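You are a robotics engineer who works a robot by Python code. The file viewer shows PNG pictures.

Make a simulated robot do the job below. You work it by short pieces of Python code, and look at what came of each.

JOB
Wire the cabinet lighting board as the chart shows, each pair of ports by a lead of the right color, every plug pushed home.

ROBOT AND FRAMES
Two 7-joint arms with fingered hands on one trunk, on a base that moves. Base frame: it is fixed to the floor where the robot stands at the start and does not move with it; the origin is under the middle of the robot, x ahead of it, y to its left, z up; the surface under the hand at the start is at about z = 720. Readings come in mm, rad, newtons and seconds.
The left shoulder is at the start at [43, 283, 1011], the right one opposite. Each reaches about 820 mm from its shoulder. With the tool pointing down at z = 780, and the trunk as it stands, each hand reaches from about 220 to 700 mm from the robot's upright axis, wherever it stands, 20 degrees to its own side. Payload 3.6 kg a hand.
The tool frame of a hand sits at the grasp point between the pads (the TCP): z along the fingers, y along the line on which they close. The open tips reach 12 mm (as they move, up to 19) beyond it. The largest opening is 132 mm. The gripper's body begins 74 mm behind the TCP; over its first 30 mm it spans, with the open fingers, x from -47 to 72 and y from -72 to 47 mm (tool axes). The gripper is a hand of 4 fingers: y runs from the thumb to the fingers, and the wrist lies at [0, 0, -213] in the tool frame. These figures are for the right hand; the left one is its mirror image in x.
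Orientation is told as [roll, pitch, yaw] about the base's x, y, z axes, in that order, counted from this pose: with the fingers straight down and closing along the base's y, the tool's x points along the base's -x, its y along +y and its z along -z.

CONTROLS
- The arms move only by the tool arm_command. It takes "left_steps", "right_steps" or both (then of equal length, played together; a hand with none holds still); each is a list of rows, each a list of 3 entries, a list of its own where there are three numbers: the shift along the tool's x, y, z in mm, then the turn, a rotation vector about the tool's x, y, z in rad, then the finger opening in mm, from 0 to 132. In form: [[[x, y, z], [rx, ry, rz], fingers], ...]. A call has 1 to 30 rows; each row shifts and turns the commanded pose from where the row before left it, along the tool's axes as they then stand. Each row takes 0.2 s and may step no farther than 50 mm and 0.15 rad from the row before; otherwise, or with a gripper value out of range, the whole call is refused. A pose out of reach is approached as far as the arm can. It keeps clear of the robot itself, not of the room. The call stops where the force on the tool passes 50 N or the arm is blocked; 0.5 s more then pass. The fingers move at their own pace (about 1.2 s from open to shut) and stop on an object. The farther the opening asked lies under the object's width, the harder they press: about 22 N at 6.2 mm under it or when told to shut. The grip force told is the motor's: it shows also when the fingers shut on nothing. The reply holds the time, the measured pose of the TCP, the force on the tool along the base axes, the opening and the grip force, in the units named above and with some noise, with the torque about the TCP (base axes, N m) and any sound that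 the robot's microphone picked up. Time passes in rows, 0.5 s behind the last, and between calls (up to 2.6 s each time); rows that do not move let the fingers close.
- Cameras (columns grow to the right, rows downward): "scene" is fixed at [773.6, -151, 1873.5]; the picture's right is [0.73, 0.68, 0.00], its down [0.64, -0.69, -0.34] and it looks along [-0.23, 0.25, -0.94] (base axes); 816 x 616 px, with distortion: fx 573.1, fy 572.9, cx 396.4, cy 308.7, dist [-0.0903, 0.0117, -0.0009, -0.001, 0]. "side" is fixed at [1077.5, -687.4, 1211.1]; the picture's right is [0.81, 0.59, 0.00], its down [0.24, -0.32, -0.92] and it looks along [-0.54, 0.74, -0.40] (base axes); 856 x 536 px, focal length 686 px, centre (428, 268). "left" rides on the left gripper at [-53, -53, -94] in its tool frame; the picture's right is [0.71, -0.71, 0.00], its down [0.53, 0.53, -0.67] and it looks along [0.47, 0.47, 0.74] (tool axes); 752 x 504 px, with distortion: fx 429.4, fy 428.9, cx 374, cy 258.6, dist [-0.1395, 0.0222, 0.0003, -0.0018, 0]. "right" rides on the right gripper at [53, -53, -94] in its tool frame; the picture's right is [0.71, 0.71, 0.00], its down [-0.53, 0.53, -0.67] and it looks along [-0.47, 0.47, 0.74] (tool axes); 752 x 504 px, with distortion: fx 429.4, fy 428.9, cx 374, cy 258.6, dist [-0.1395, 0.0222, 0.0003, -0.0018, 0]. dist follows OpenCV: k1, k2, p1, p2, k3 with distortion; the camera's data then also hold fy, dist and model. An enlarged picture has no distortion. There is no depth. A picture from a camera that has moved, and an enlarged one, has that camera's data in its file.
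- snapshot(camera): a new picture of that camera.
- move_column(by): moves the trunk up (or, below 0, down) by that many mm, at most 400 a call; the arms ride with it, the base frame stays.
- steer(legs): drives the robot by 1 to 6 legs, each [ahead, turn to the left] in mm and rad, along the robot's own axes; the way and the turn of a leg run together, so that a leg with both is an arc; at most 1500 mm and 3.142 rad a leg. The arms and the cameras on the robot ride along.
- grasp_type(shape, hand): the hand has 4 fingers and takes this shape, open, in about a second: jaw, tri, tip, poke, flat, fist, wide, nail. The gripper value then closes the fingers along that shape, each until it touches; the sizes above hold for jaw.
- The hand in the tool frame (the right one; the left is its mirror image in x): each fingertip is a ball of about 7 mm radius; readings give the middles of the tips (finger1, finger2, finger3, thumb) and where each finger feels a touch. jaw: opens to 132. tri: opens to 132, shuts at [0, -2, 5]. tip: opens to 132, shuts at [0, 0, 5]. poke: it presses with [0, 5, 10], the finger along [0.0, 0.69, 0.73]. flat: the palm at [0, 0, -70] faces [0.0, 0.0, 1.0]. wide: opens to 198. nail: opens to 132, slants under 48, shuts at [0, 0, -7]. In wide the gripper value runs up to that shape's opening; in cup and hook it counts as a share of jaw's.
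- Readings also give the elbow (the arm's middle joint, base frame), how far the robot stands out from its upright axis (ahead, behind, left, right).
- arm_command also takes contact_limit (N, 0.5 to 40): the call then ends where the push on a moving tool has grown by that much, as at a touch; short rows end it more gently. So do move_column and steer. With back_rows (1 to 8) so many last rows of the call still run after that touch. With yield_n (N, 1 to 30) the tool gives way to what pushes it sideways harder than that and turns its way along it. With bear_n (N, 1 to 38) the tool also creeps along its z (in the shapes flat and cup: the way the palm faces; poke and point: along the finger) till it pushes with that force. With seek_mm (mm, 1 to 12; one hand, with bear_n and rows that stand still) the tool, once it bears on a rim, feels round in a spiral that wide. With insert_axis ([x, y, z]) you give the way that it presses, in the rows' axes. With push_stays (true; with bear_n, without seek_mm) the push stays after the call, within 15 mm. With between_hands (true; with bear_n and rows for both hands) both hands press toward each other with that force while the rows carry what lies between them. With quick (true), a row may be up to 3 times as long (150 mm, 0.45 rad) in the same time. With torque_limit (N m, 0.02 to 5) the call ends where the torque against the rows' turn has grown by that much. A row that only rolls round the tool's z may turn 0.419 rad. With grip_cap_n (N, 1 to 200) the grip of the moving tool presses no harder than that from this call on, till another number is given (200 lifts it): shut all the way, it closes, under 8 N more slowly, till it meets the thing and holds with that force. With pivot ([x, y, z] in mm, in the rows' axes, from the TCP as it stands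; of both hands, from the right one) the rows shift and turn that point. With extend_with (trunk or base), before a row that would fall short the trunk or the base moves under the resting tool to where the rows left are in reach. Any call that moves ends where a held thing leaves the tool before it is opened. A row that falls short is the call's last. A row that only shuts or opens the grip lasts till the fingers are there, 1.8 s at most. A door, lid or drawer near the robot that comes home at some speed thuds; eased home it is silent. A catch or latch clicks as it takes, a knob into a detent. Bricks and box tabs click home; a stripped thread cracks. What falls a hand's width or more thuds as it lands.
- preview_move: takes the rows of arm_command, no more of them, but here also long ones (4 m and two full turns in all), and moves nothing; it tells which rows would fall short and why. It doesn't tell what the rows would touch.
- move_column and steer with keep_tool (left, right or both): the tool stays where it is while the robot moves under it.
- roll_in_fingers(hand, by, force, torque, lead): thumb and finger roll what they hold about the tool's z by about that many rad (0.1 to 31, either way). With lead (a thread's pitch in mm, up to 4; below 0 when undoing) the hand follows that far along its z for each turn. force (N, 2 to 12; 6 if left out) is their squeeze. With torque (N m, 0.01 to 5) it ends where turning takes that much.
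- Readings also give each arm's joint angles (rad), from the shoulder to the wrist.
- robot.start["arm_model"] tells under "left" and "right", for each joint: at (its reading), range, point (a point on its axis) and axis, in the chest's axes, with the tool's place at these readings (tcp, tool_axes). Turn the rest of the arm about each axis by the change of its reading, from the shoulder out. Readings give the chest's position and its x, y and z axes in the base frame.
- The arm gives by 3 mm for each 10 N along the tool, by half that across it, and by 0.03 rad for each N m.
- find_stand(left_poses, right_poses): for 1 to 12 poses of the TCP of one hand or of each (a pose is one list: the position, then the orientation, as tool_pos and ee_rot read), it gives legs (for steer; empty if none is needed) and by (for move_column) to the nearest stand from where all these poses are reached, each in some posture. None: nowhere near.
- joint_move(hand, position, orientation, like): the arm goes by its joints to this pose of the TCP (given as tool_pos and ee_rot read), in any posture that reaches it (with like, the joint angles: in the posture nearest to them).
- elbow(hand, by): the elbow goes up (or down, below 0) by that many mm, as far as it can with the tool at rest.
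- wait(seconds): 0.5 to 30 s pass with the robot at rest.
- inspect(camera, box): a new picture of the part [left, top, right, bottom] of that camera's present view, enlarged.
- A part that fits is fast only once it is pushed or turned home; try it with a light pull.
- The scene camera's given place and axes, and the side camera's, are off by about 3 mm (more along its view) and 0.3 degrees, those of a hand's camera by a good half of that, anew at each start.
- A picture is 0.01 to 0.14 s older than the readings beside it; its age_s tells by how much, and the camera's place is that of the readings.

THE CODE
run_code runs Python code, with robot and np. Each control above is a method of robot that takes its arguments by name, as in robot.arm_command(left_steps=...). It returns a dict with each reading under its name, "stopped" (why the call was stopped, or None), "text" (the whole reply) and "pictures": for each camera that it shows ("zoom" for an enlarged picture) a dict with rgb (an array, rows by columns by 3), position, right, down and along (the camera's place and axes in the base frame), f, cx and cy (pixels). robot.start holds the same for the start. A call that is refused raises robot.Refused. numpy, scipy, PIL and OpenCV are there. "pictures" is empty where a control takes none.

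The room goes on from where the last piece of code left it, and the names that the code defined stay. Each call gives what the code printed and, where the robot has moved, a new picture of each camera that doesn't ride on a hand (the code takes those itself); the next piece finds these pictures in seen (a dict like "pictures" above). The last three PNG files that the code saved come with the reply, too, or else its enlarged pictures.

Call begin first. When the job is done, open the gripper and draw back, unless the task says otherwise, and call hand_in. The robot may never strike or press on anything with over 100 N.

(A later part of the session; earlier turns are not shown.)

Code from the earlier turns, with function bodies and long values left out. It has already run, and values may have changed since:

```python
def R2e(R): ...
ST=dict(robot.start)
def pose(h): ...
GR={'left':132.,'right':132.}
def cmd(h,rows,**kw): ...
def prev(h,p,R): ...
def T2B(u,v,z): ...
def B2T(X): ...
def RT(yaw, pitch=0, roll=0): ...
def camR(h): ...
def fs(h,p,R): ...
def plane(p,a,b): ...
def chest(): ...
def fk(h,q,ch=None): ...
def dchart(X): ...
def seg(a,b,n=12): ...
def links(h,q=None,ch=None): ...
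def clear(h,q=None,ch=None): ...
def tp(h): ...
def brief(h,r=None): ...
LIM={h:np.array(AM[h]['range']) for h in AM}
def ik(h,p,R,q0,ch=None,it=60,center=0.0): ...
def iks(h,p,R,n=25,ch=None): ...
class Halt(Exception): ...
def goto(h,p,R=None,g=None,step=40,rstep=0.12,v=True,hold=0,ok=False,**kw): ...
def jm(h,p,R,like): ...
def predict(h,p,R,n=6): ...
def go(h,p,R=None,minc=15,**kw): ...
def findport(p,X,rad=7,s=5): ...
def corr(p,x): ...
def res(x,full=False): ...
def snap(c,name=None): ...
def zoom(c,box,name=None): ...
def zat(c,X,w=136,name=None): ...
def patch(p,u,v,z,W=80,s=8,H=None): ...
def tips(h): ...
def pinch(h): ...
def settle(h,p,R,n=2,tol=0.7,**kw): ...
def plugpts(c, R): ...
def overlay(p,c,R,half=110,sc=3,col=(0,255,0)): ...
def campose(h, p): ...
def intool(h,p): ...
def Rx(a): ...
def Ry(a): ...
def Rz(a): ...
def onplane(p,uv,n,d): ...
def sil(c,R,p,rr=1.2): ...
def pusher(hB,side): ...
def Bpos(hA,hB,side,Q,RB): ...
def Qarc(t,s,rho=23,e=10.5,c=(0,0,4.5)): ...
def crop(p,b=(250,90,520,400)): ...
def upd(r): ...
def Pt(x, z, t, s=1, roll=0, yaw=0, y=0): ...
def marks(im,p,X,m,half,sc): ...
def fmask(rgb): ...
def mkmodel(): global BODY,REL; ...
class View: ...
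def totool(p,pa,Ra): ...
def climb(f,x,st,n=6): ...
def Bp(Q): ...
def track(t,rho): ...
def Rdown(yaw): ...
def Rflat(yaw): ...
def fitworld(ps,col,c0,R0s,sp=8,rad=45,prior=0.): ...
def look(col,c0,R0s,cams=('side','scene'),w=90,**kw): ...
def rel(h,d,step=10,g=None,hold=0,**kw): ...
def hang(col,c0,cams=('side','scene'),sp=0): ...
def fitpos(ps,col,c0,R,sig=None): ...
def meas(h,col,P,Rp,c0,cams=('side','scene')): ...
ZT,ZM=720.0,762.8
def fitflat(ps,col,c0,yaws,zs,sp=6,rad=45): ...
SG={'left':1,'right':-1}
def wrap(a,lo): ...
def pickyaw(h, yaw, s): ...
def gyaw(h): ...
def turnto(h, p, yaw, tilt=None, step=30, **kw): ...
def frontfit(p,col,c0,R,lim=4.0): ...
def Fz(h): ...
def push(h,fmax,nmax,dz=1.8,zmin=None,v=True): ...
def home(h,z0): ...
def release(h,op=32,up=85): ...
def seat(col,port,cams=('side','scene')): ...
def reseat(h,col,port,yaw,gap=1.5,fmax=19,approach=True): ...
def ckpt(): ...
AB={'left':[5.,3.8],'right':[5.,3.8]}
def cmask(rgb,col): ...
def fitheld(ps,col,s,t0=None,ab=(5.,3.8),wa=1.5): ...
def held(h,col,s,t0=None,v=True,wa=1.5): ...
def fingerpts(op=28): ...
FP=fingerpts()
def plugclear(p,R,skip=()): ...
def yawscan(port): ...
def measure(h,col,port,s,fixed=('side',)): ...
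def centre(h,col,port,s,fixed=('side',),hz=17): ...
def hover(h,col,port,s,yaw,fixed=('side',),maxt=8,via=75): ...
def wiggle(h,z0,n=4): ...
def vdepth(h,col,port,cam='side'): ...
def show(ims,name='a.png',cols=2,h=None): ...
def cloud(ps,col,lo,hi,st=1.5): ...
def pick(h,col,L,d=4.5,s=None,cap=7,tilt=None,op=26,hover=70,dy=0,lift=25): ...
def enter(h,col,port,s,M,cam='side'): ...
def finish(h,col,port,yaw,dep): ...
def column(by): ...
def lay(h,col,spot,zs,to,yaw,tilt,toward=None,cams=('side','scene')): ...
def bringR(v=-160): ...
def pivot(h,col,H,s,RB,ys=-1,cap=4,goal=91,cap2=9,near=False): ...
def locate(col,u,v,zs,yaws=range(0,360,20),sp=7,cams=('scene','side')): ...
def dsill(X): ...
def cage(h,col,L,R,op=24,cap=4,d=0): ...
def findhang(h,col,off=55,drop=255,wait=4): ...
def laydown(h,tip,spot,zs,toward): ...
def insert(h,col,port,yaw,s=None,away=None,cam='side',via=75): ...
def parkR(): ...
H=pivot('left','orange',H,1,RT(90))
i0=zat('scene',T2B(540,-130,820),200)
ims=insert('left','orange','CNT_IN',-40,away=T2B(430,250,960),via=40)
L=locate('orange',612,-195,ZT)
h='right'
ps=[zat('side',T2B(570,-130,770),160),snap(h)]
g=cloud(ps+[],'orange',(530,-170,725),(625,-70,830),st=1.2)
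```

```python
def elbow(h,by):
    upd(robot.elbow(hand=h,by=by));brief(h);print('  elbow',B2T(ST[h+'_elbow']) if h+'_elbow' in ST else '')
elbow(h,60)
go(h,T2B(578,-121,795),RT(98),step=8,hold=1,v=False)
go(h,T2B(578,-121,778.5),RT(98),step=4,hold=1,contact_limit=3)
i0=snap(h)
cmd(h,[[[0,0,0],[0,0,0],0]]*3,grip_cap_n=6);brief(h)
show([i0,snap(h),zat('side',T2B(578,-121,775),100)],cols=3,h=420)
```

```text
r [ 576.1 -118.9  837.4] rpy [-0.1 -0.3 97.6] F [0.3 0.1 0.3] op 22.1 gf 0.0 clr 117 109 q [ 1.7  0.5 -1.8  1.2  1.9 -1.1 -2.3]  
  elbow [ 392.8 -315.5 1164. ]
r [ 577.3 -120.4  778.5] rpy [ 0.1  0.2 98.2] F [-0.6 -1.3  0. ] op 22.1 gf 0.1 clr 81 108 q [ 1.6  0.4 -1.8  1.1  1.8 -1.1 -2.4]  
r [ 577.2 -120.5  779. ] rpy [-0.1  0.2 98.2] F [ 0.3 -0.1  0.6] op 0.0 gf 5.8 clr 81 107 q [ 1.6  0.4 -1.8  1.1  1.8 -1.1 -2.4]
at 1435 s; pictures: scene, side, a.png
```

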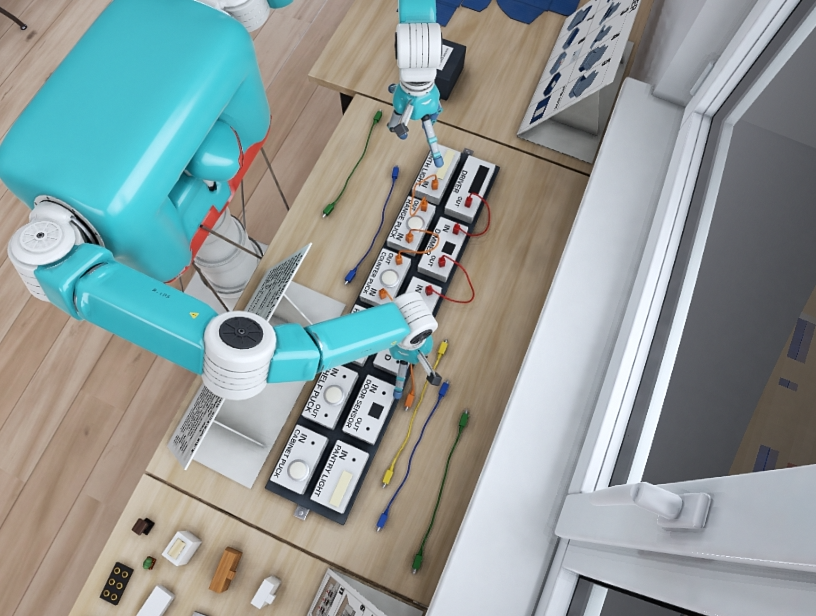

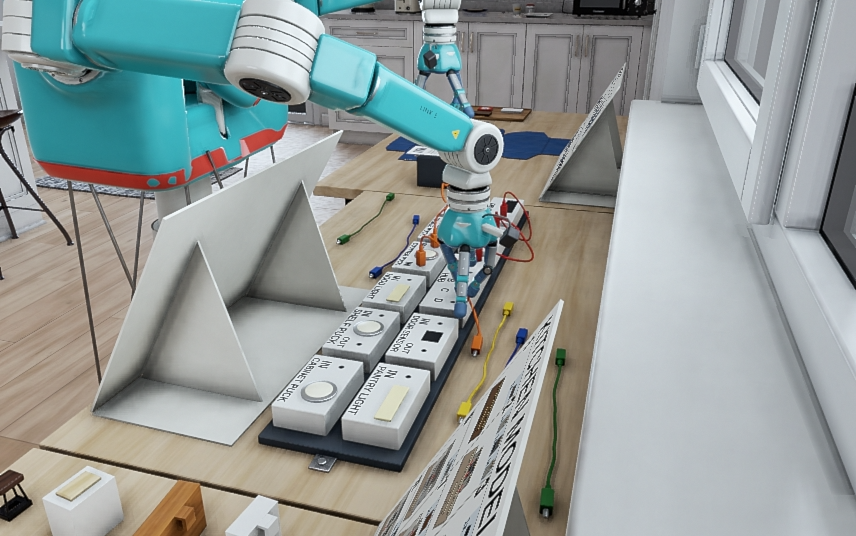

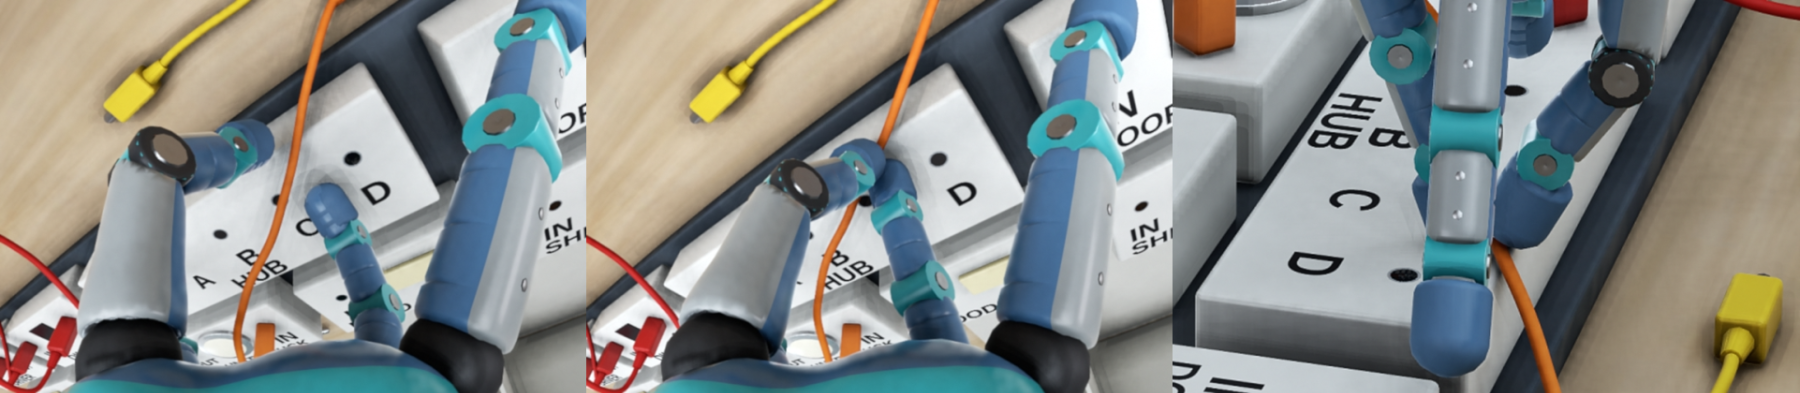

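```python
rel(h,[0,0,12],step=4,hold=1);print(ST['right_touch'])
show([snap(h),zat('side',T2B(578,-121,775),100)],cols=3,h=500)
```

```text
None
at 1437 s; pictures: scene, side, a.png
```

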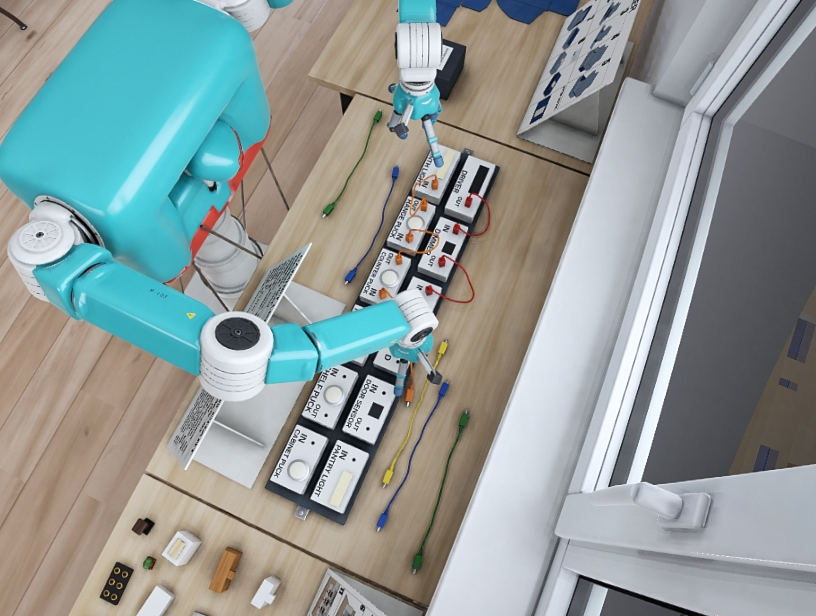

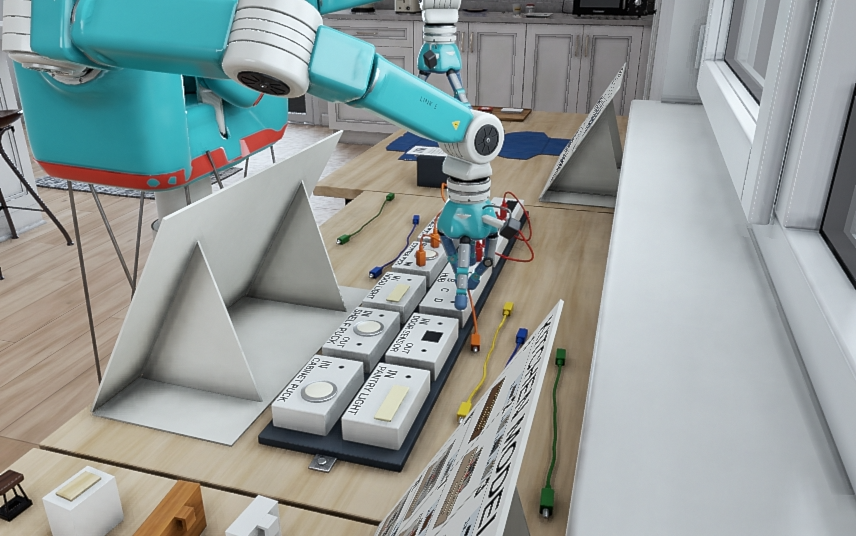

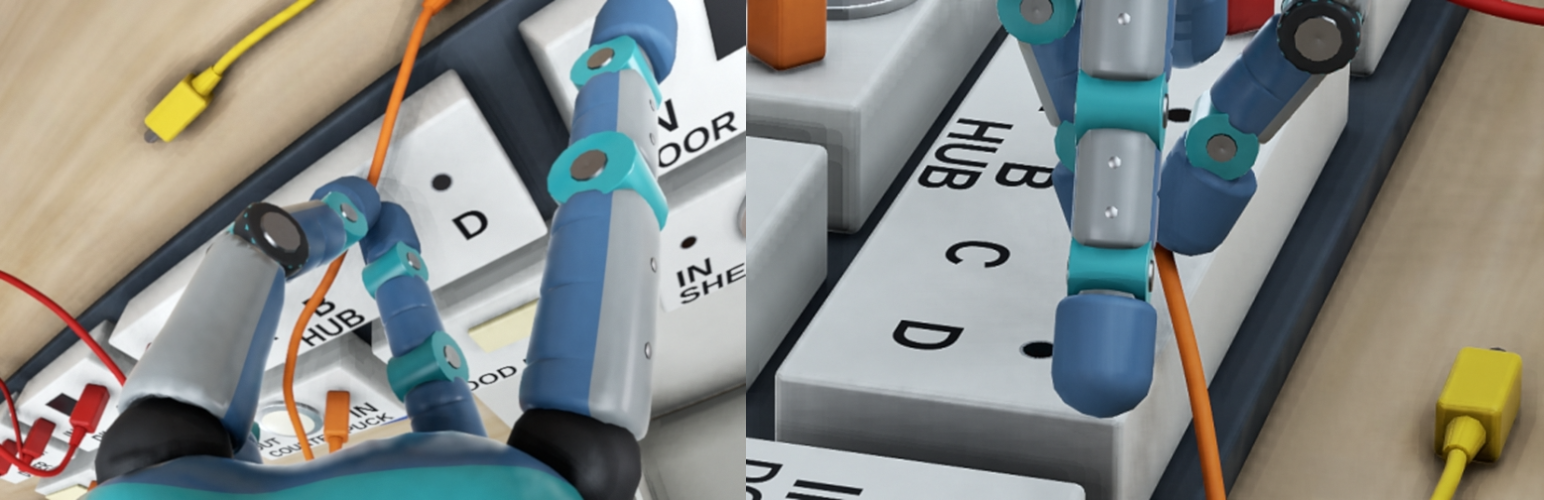

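```python
go(h,T2B(583,-120,835),None,step=4,contact_limit=3)
go(h,T2B(574,-110,882),None,step=4,contact_limit=3);upd(robot.wait(seconds=2))
show([snap(h),zat('side',T2B(578,-121,820),200),zat('scene',T2B(578,-121,800),150)],cols=3,h=420)
```

```text
r [ 582.3 -118.9  835.7] rpy [-0.1  0.2 98.2] F [-0.1 -0.2 -0.7] op 0.0 gf 5.8 clr 115 104 q [ 1.7  0.5 -1.8  1.2  1.9 -1.1 -2.4]  
r [ 574.6 -111.7  883. ] rpy [-0.1  0.2 98.2] F [ 0.2  0.2 -0.4] op 0.0 gf 6.3 clr 140 118 q [ 1.7  0.5 -1.8  1.2  1.9 -1.2 -2.3]
at 1445 s; pictures: scene, side, a.png
```

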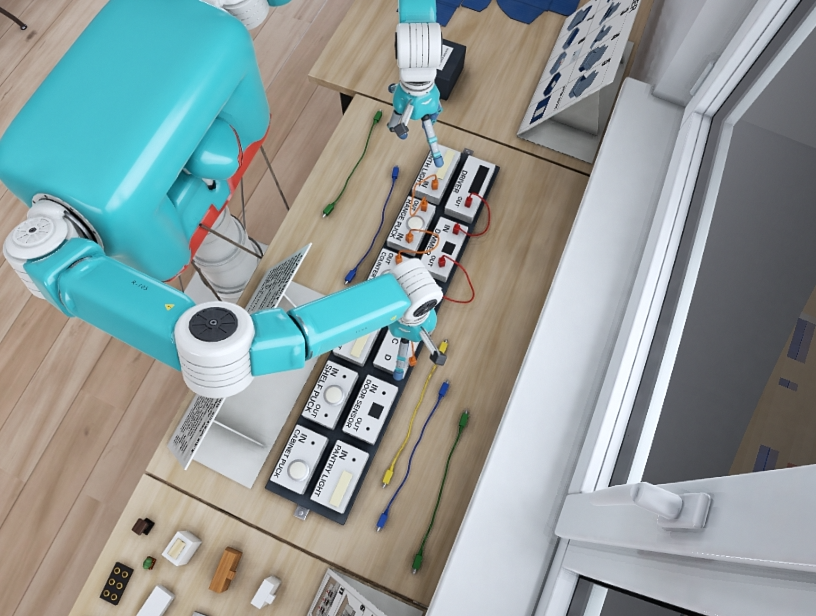

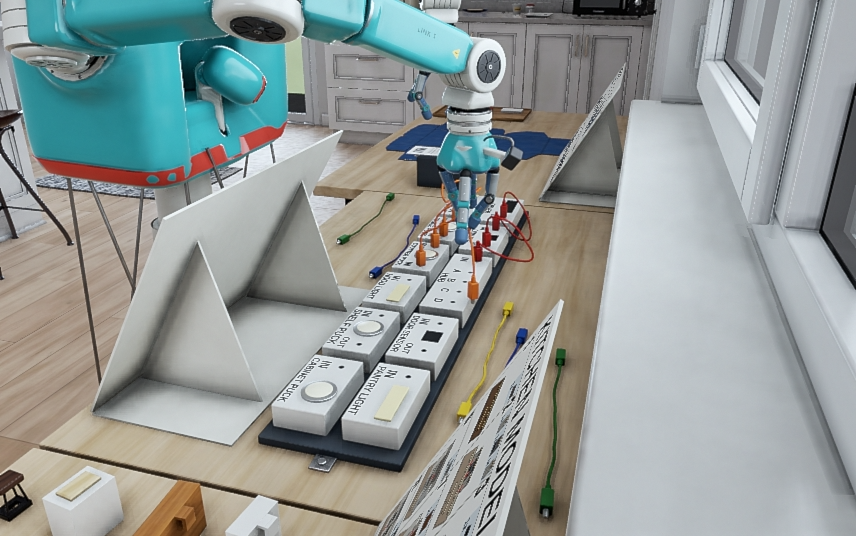

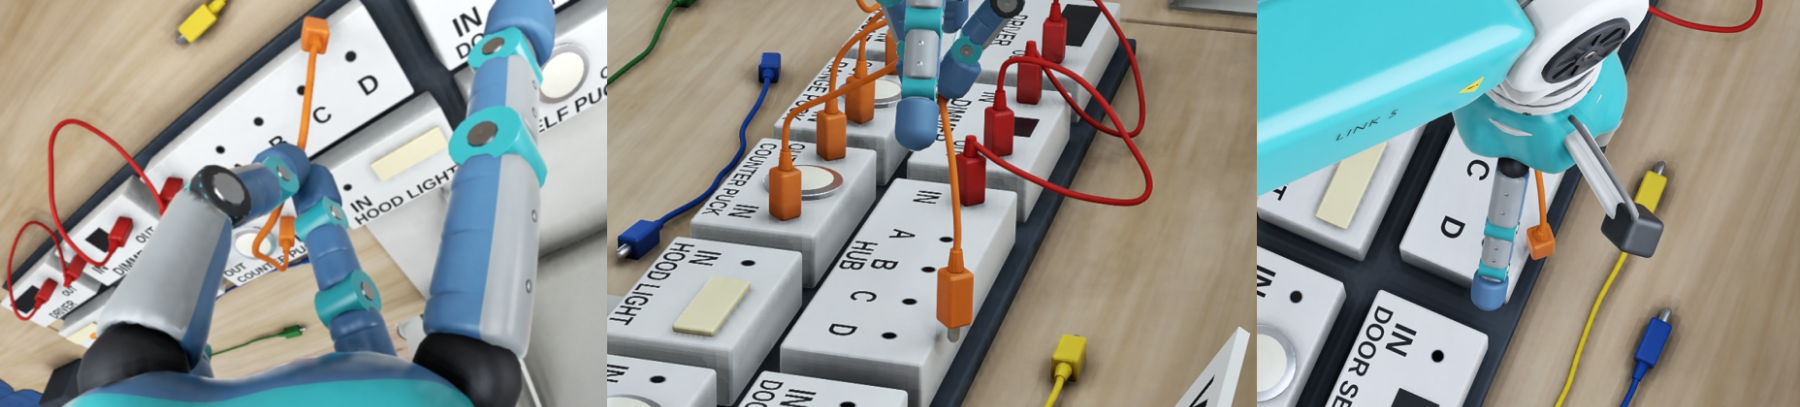

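```python
F=look('orange',T2B(584,-130,790),[Rdown(y) for y in(0,45)],cams=('side','scene','right'),w=100,sp=5,rad=40,prior=2.)
tip=F['tip'];up=max(0,771-tip[2]);rel(h,[0,0,up+0.1],step=3)
rel(h,(T2B(552,-149,0)-tip)*[1,1,0],step=3);upd(robot.wait(seconds=2))
rel(h,[0,0,ZM-tip[2]-up-1],step=4);i0=zat('side',T2B(550,-121,800),150)
rel(h,T2B(0,22,-3),step=3);rel(h,T2B(0,20,-14),step=3);rel(h,T2B(-2,14,-22),step=3,hold=2);brief(h)
show([i0,snap(h),zat('side',T2B(550,-121,800),150)],cols=3,h=420)
```

```text
plug c [ 590.5 -131.4  781.6] tip [ 590.7 -131.6  758.6] axis [   1.   -1. -100.] 899
r [533.8 -73.4 847. ] rpy [-0.1  0.2 98.2] F [-0.2 -0.2 -0.1] op 0.0 gf 5.9 clr 114 152 q [ 1.7  0.5 -1.8  1.3  1.9 -1.1 -2.2]
at 1459 s; pictures: scene, side, a.png
```

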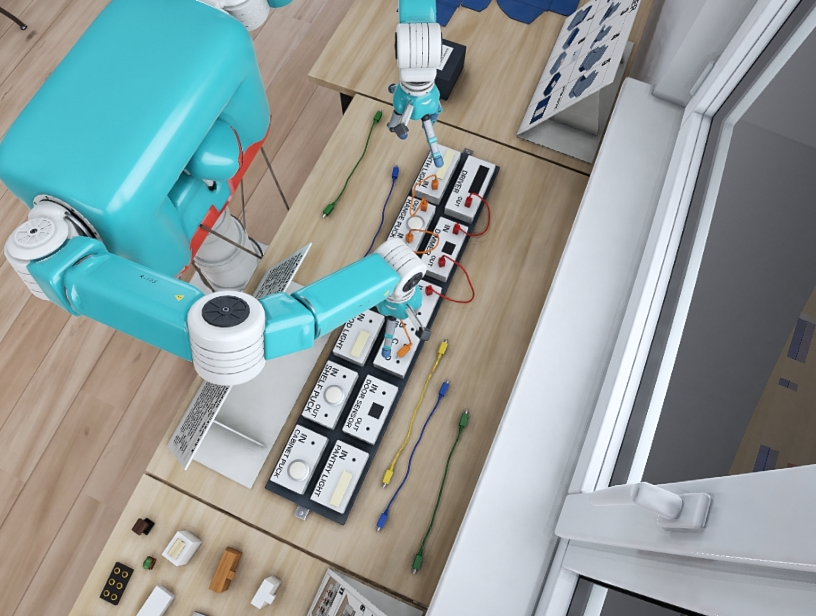

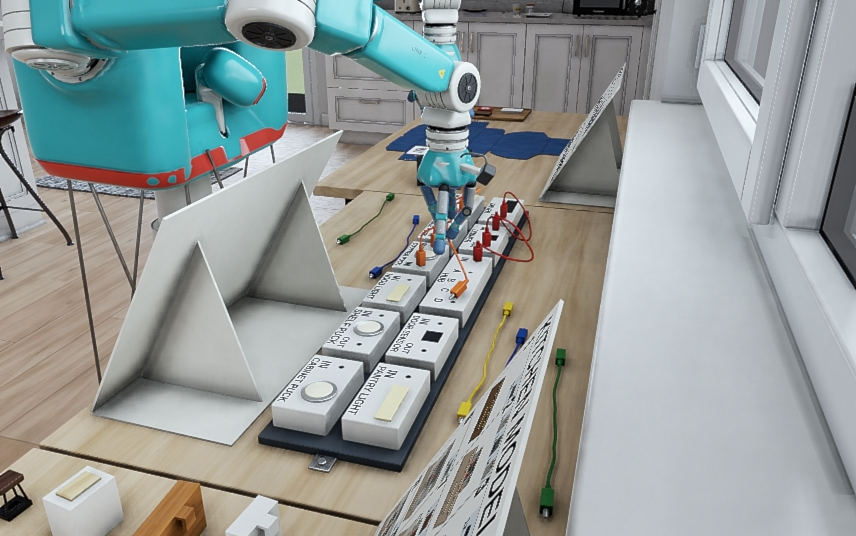

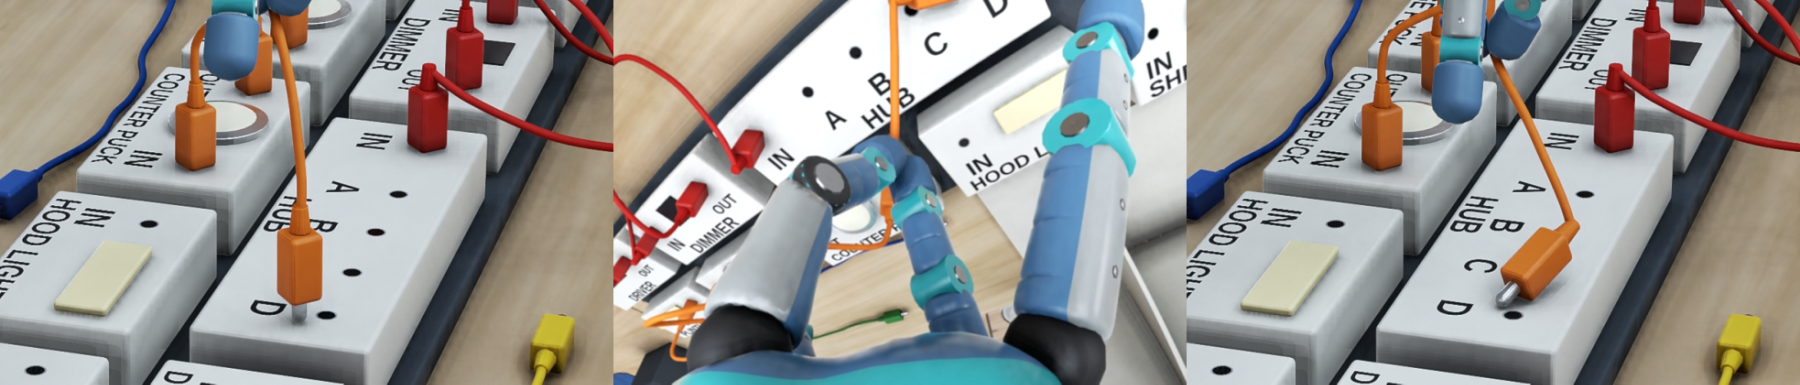

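```python
rel(h,T2B(-18,4,-6),step=3);rel(h,T2B(-4,2,-10),step=3,hold=2);brief(h);i0=zat('side',T2B(550,-121,800),150)
show([i0,snap(h)],cols=3,h=500)
```

```text
r [512.6 -66.8 830.8] rpy [-0.1  0.2 98.2] F [-0.6 -0.2  0.1] op 0.0 gf 6.0 clr 93 173 q [ 1.7  0.4 -1.8  1.4  1.8 -1.1 -2.1]
at 1463 s; pictures: scene, side, a.png
```

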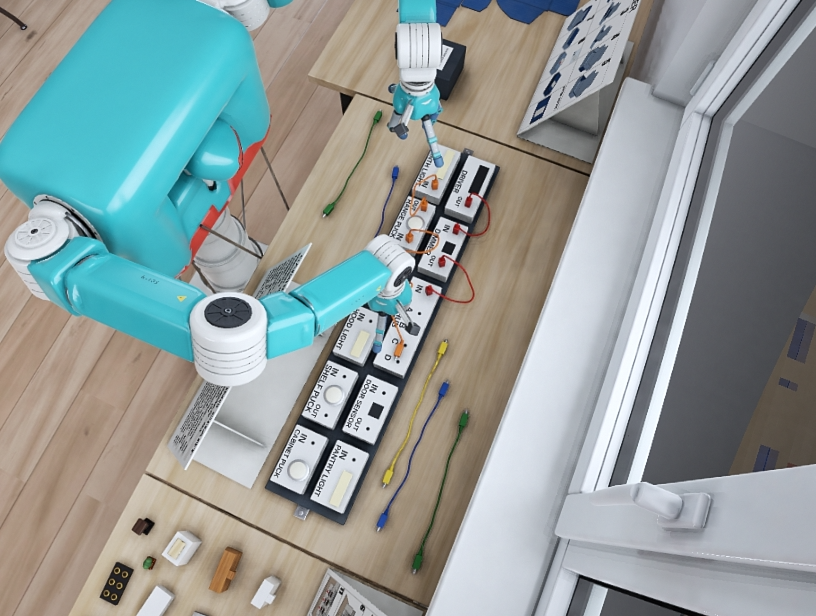

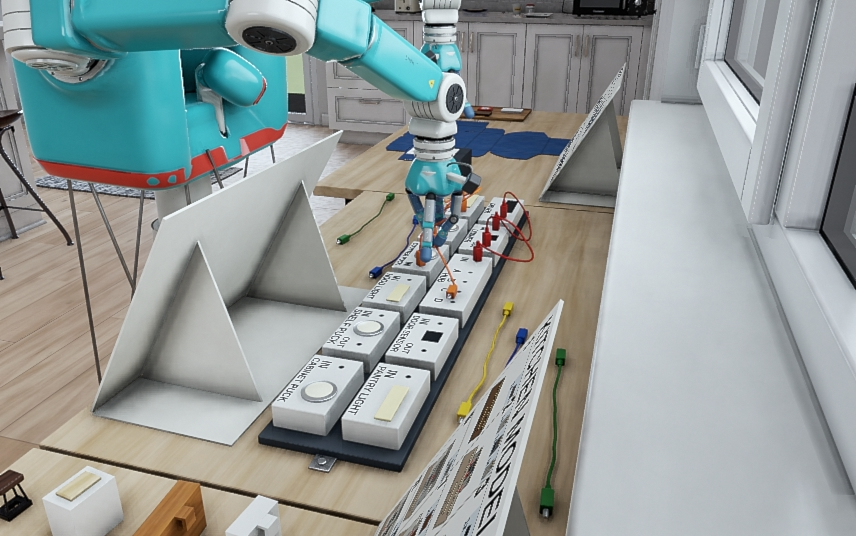

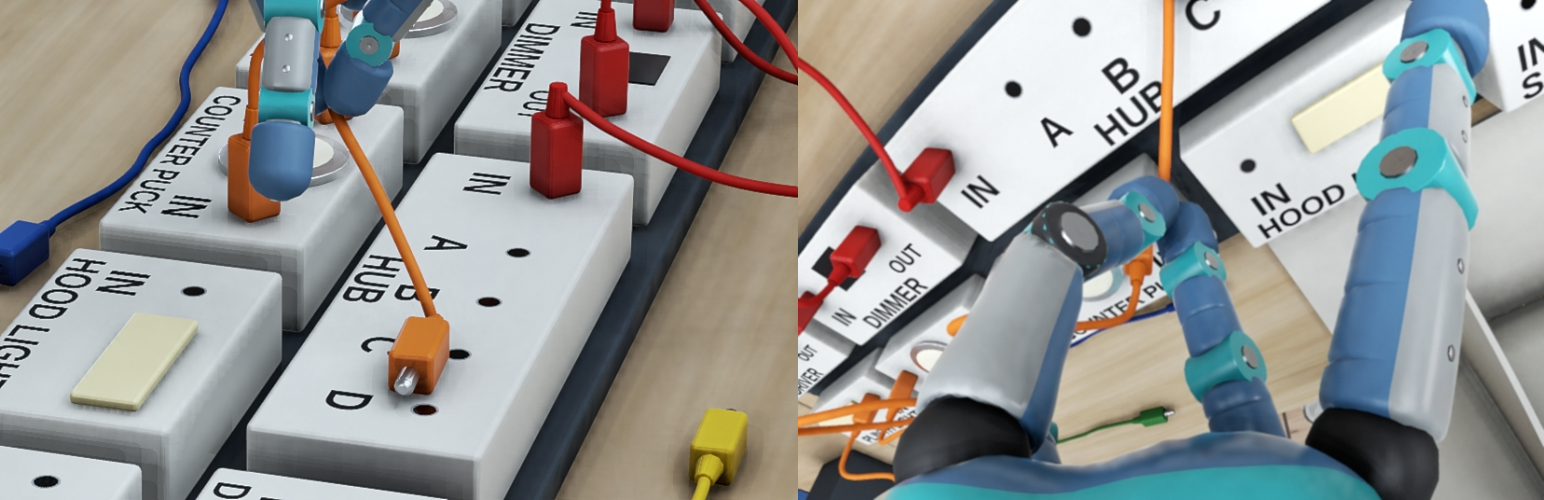

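```python
rel(h,T2B(-8,-2,-3),step=3,hold=1)
cmd(h,[[[0,0,0],[0,0,0],4]]*2+[[[0,0,0],[0,0,0],8]]*2+[[[0,0,0],[0,0,0],18]]*2)
rel(h,[0,0,70],step=6,contact_limit=3);go(h,T2B(540,-260,990),None,v=False)
L=locate('orange',552,-120,ZM)
show([zat('side',T2B(540,-90,800),170),zat('scene',T2B(540,-90,800),150)]+L['ims'],cols=2,h=500)
```

```text
flat [ 552.5 -121.   769. ] yaw 283.3 564
  clear [(-20, 30), (-10, 32), (0, 35), (10, 21), (20, 11)]
at 1471 s; pictures: scene, side, a.png
```

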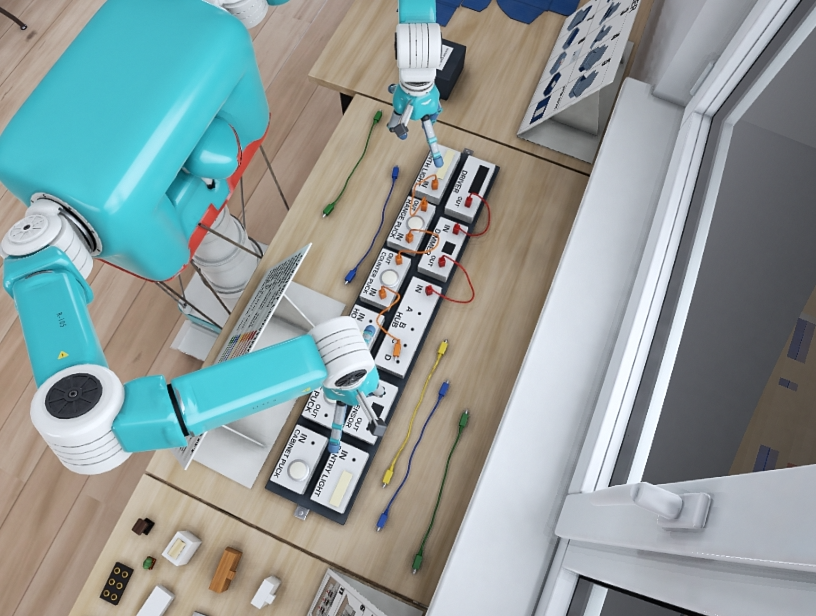

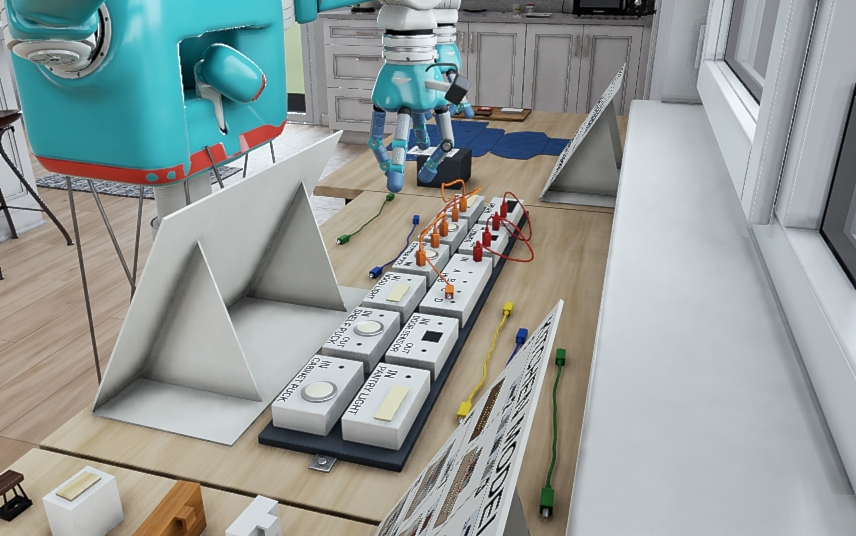

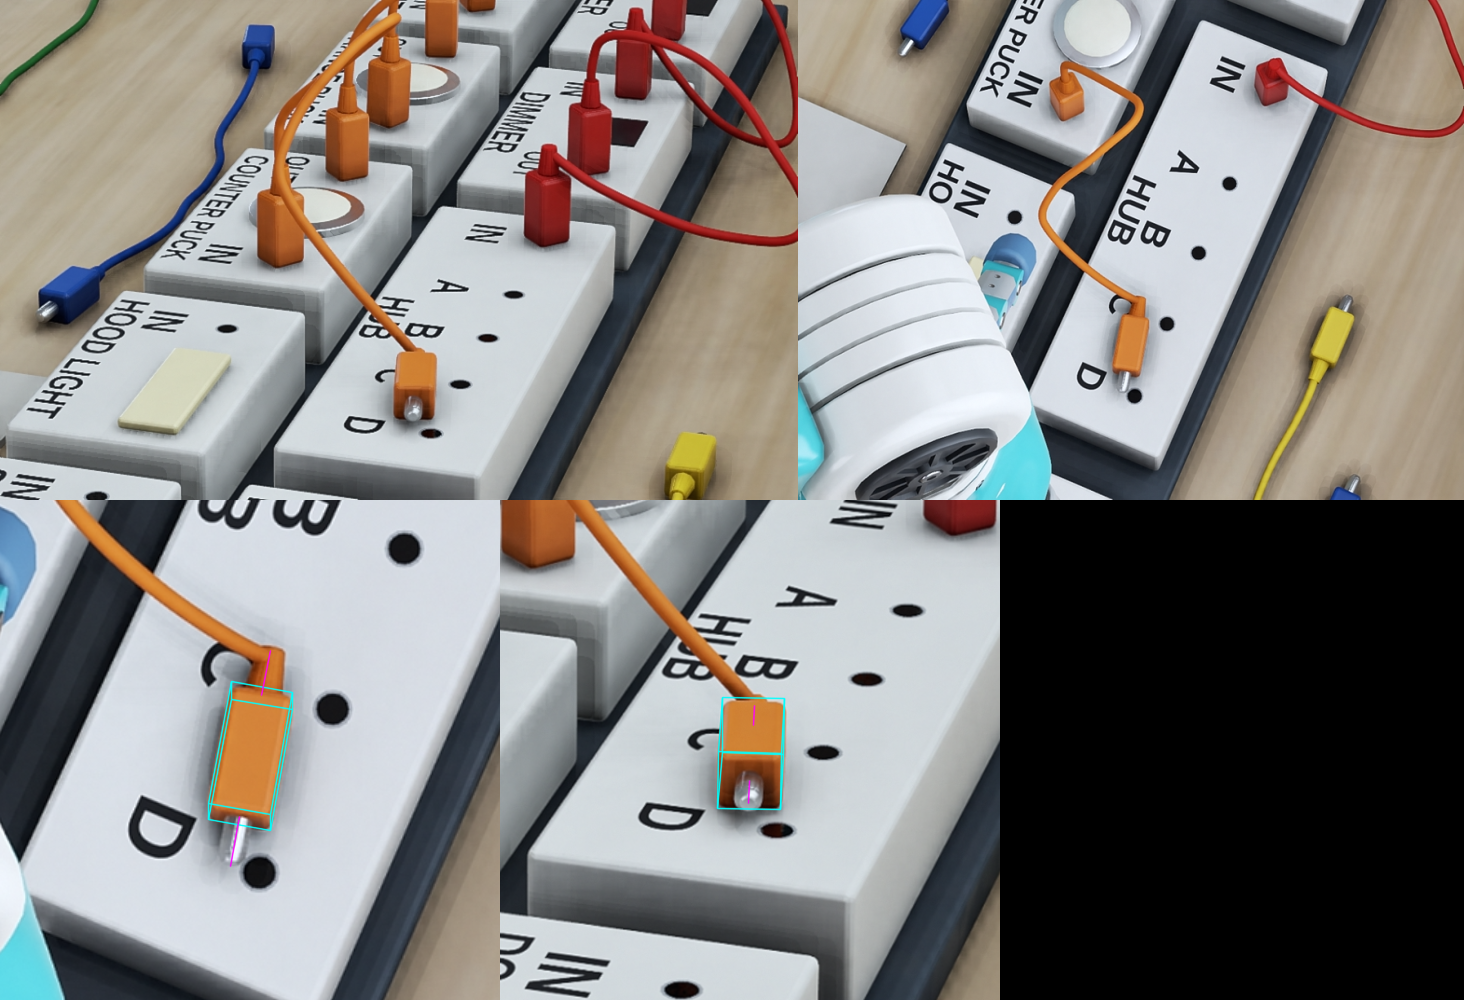

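```python
ps=[zat('side',T2B(510,-60,830),170),zat('scene',T2B(510,-60,830),150)]
g=cloud(ps,'orange',(465,-105,770),(560,0,900),st=1.5)
for z in range(775,900,10):
    k=np.abs(g[:,2]-z)<1.6
    if k.any():
        gg=g[k];o=np.argsort(gg[:,1]);gg=gg[o];cut=np.r_[0,np.where(np.diff(gg[:,1])>5)[0]+1,len(gg)]
        print(z,[np.round(np.median(gg[a:b],0)[:2]).tolist() for a,b in zip(cut[:-1],cut[1:])])
print(gyaw('right'),pickyaw('right',L['yaw'],-1),LIM['right'])
print(camR('right'))
```

```text
775 [[543.0, -102.0], [478.0, -24.0]]
785 [[534.0, -104.0], [495.0, -66.0], [480.0, -26.0]]
795 [[498.0, -84.0], [482.0, -27.0]]
805 [[500.0, -92.0], [508.0, -57.0], [484.0, -28.0]]
815 [[500.0, -94.0], [488.0, -38.0]]
825 [[500.0, -96.0], [504.0, -40.0]]
835 [[501.0, -94.0], [513.0, -46.0]]
845 [[514.0, -57.0]]
855 [[506.0, -104.0], [516.0, -54.0]]
865 [[522.0, -58.0]]
875 [[526.0, -58.0]]
885 [[527.0, -54.0]]
895 [[528.0, -70.0], [522.0, -56.0]]
97.92823534035801 -76.6723974450577 [[-1.2  3. ]
 [-0.4  2.6]
 [-2.6  2.6]
 [ 0.   2.5]
 [-2.9  2.9]
 [-2.   2. ]
 [-3.   3. ]]
(array([ 53., -53., -94.]), array([-0.5,  0.5,  0.7]))
at 1471 s; pictures: 1626_zoom.png, 1627_zoom.png
```

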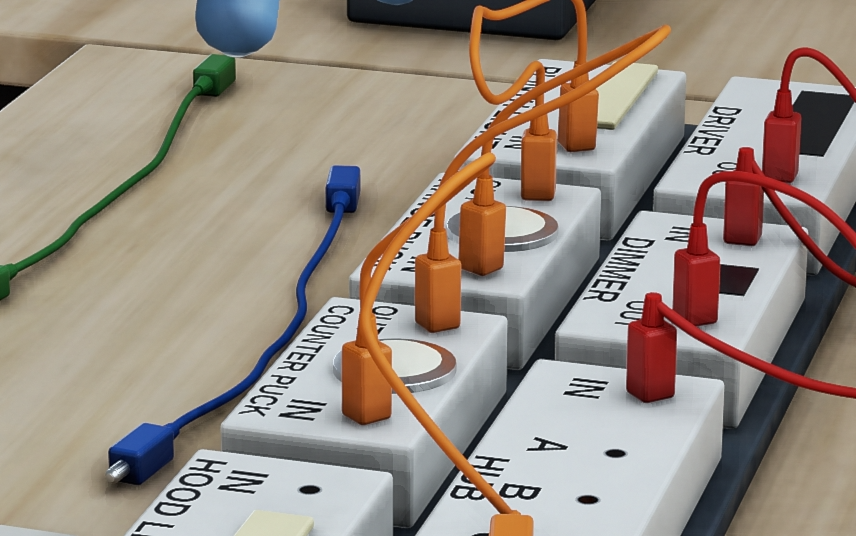

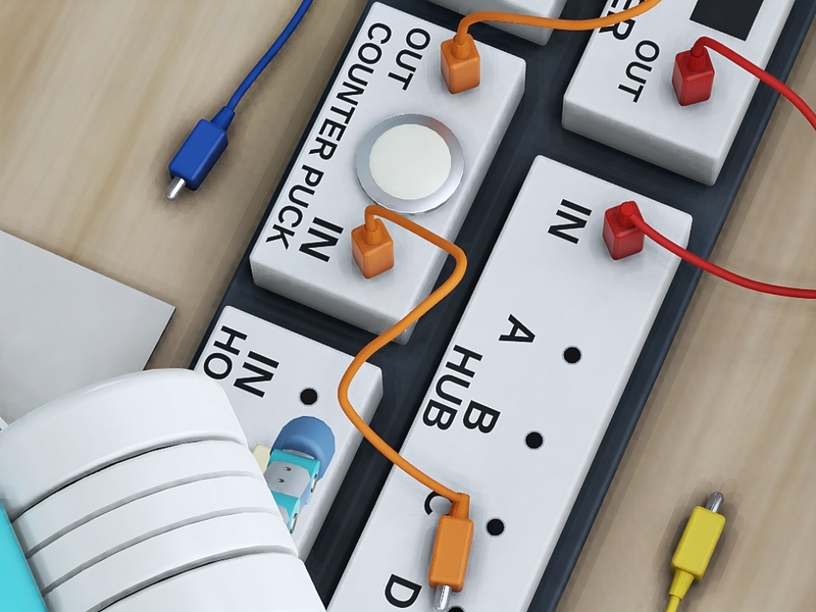

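```python
turnto(h,T2B(550,-230,980),-77);brief(h)
go(h,T2B(551,-125,930),None,v=False);brief(h)
H=pick(h,'orange',L,d=5.5,op=22,hover=60,lift=20);brief(h)
show(H['ims']+[snap(h),zat('side',T2B(540,-90,810),170)],cols=2,h=450)
```

```text
r [ 550.6 -230.5  978.9] rpy [ -0.1   0.2 -77.2] F [-0.1 -0.2 -0.1] op 18.8 gf 0.1 clr 126 188 q [ 2.1  0.8 -2.2  1.5  2.2 -1.1  0.5]  
r [ 549.5 -124.7  930.4] rpy [ -0.3   0.1 -77. ] F [-0.1 -0.7  0.4] op 18.8 gf 0.1 clr 94 180 q [ 2.   0.6 -2.1  1.4  2.3 -1.   0.6]  
  clearance to plugs 34
flat [ 549.  -112.5  769. ] yaw 301.9 369
Traceback (most recent call last):
  File "code129", line 3, in <module>
    H=pick(h,'orange',L,d=5.5,op=22,hover=60,lift=20);brief(h)
  File "code78", line 12, in pick
    if L2['score']<150 or np.linalg.norm(L2['c']-L['c'])>8: show(L2['ims']); raise Halt('plug not where expected')
                                                                             ^^^^^^^^^^^^^^^^^^^^^^^^^^^^^^^^^^^^^
Halt: plug not where expected
at 1480 s; pictures: scene, side, a.png
```

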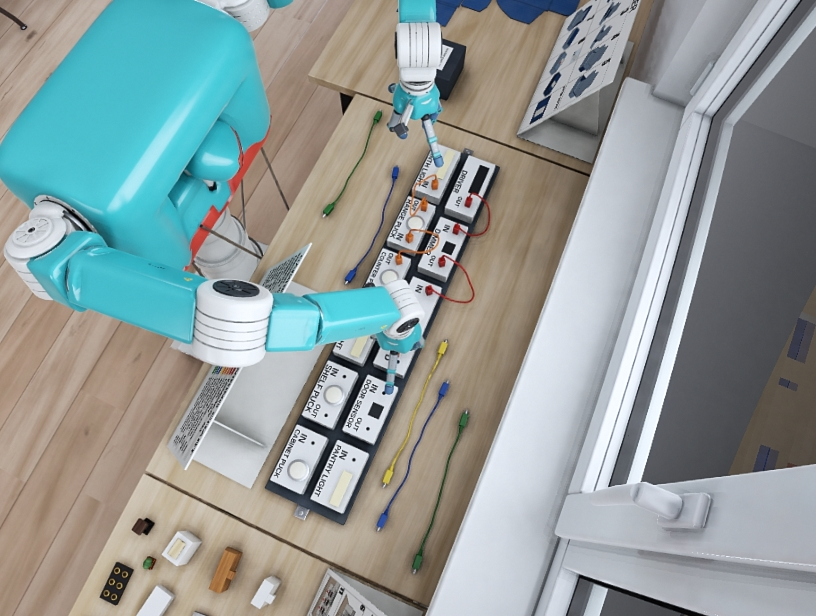

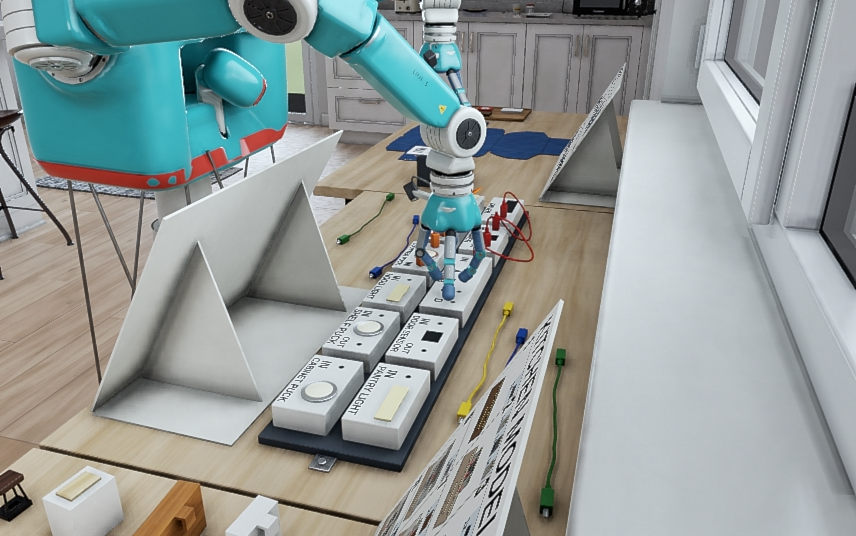

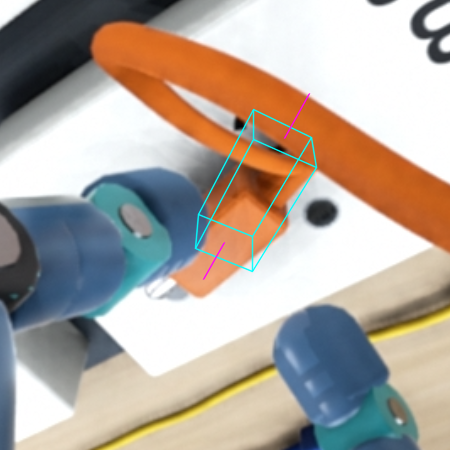

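```python
p=snap(h);V_=View(p,'orange',L['c'],rad=45)
show([p,V_.draw(L['c'],L['R'],1.0),zat('side',L['c'],80)],cols=3,h=450);print(V_.score(L['c'],L['R']))
```

```text
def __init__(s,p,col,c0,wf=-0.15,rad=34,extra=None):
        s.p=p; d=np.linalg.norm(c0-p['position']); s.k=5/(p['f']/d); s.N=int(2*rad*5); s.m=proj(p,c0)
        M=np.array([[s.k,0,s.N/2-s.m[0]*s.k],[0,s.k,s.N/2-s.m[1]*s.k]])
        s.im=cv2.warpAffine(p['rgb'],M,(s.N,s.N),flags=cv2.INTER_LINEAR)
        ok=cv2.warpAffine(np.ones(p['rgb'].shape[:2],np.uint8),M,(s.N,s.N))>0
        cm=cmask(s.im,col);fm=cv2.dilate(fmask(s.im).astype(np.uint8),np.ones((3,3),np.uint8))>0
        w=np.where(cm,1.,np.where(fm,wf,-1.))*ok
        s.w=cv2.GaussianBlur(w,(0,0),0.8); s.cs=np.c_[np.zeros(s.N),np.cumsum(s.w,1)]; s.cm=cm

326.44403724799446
at 1480 s; pictures: a.png
```

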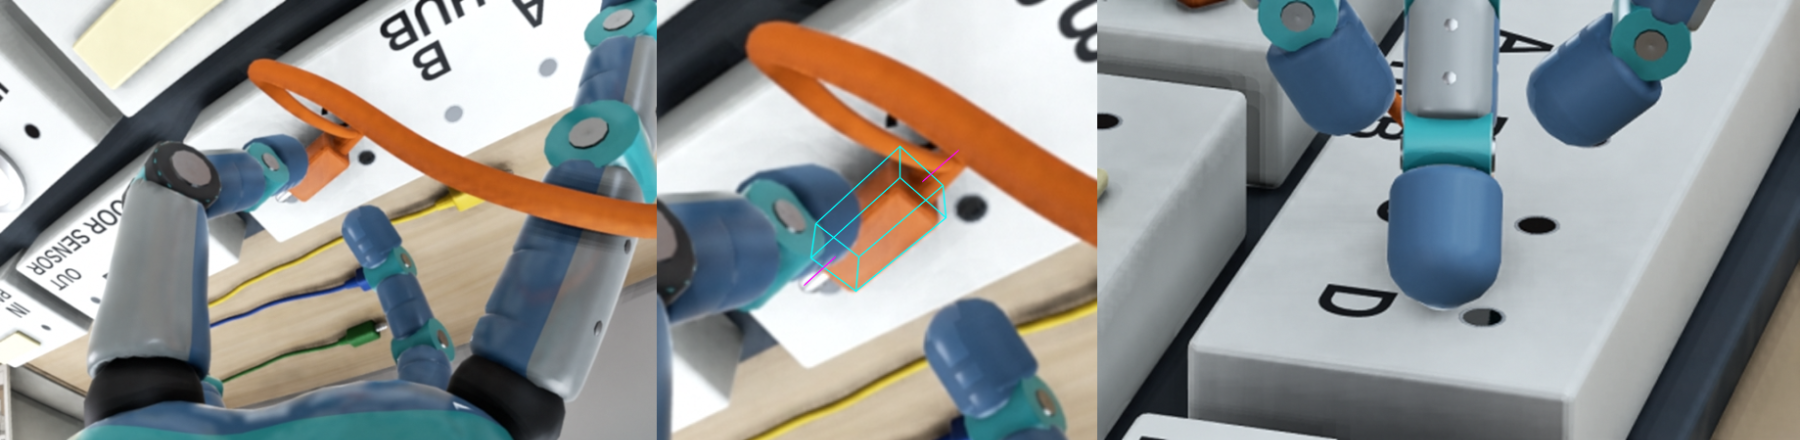

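```python
def fitloc(ps,col,L,wp=2.):
    c0=L['c'];Vs=[View(p,col,c0,rad=45) for p in ps]
    g=lambda x:(c0+T2B(x[0],x[1],0),Rflat(x[2]))
    f=lambda x:sum(v.score(*g(x)) for v in Vs)-wp*(x[0]**2+x[1]**2+((x[2]-L['yaw'])/4)**2)
    x,b=climb(f,[0,0,L['yaw']],[1.5,1.5,5],6);c,R=g(x)
    print('  loc',B2T(c),'yaw %.1f'%x[2],int(b))
    return dict(c=c,R=R,yaw=x[2],score=b,ims=[v.draw(c,R,1.0) for v in Vs],zs=L['zs'])
def pick(h,col,L,d=4.5,s=None,cap=7,tilt=None,op=26,hover=70,dy=0,lift=25,near=False):
    s=s or SG[h];T=np.eye(3) if tilt is None else tilt
    y=pickyaw(h,L['yaw']+dy,s);R=RT(y)@T
    tgt=lambda L:L['c']-L['R'][:,0]*d+[0,0,0.8]-R@np.array([0,0,4.7])
    pc=plugclear(tgt(L),R);print('  clearance to plugs %.0f'%pc)
    if pc<0: raise Halt('finger would meet a plug')
    GR[h]=op
    if not near: turnto(h,tgt(L)+[0,0,hover],y,tilt)
    go(h,tgt(L)+[0,0,22],R,step=10,hold=2,v=False,minc=5)
    L2=fitloc([snap(h)],col,L,1.5)
    if L2['score']<150 or np.linalg.norm(L2['c']-L['c'])>6: show(L2['ims']); raise Halt('plug not where expected')
    y=y+wrap(L2['yaw']-L['yaw'],-180);R=RT(y)@T
    goto(h,tgt(L2)+[0,0,9],R,step=5,hold=1,v=False)
    L3=fitloc([snap(h)],col,L2,1.5)
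    if L3['score']<150 or np.linalg.norm(L3['c']-L2['c'])>4.5: show(L2['ims']+L3['ims']); raise Halt('plug moved')
    e=(tgt(L3)-pose(h)[0])*[1,1,0]
    rel(h,e+[0,0,-3],step=3)
    p0=tp(h)[2];r=cmd(h,[[(pose(h)[1].T@np.array([0,0,-1.1])).tolist(),[0,0,0],op]]*10,contact_limit=2.5);tz=tp(h)[2]-L['zs']
    rel(h,[0,0,0.7])
    cmd(h,[[[0,0,0],[0,0,0],0]]*3,grip_cap_n=cap)
    rel(h,[0,0,lift],step=6,hold=1);AB[h]=[d+0.5,3.8]
    print('  touch at %.1f'%tz,end=' ');H=held(h,col,s,0,wa=0.4); H['ims']=L3['ims']+H['ims']
    if H['score']<120 or ST[h+'_opening']<5: show(H['ims']); raise Halt('bad grip')
    AB[h]=[H['x'][0],H['x'][1]];return H
H=pick(h,'orange',L,d=5.5,op=22,lift=20,near=True);brief(h)
show(H['ims']+[snap(h),zat('side',T2B(540,-90,810),170)],cols=2,h=450)
```

```text
clearance to plugs 34
  loc [ 552.9 -119.6  769. ] yaw 283.4 286
  loc [ 551.7 -119.8  769. ] yaw 282.8 429
  touch at 11.4 held [ 6.2  3.3  3.3  0.1  1.3 -0.6] tip [-29.    0.4   5.5] 295 op 10.2
r [ 552.3 -115.2  795.8] rpy [ -0.1   0.1 -76.2] F [ 0.   0.4 -0.1] op 10.2 gf 7.3 clr 106 177 q [ 1.8  0.4 -2.2  1.3  2.2 -0.8  0.7]
at 1488 s; pictures: scene, side, a.png
```

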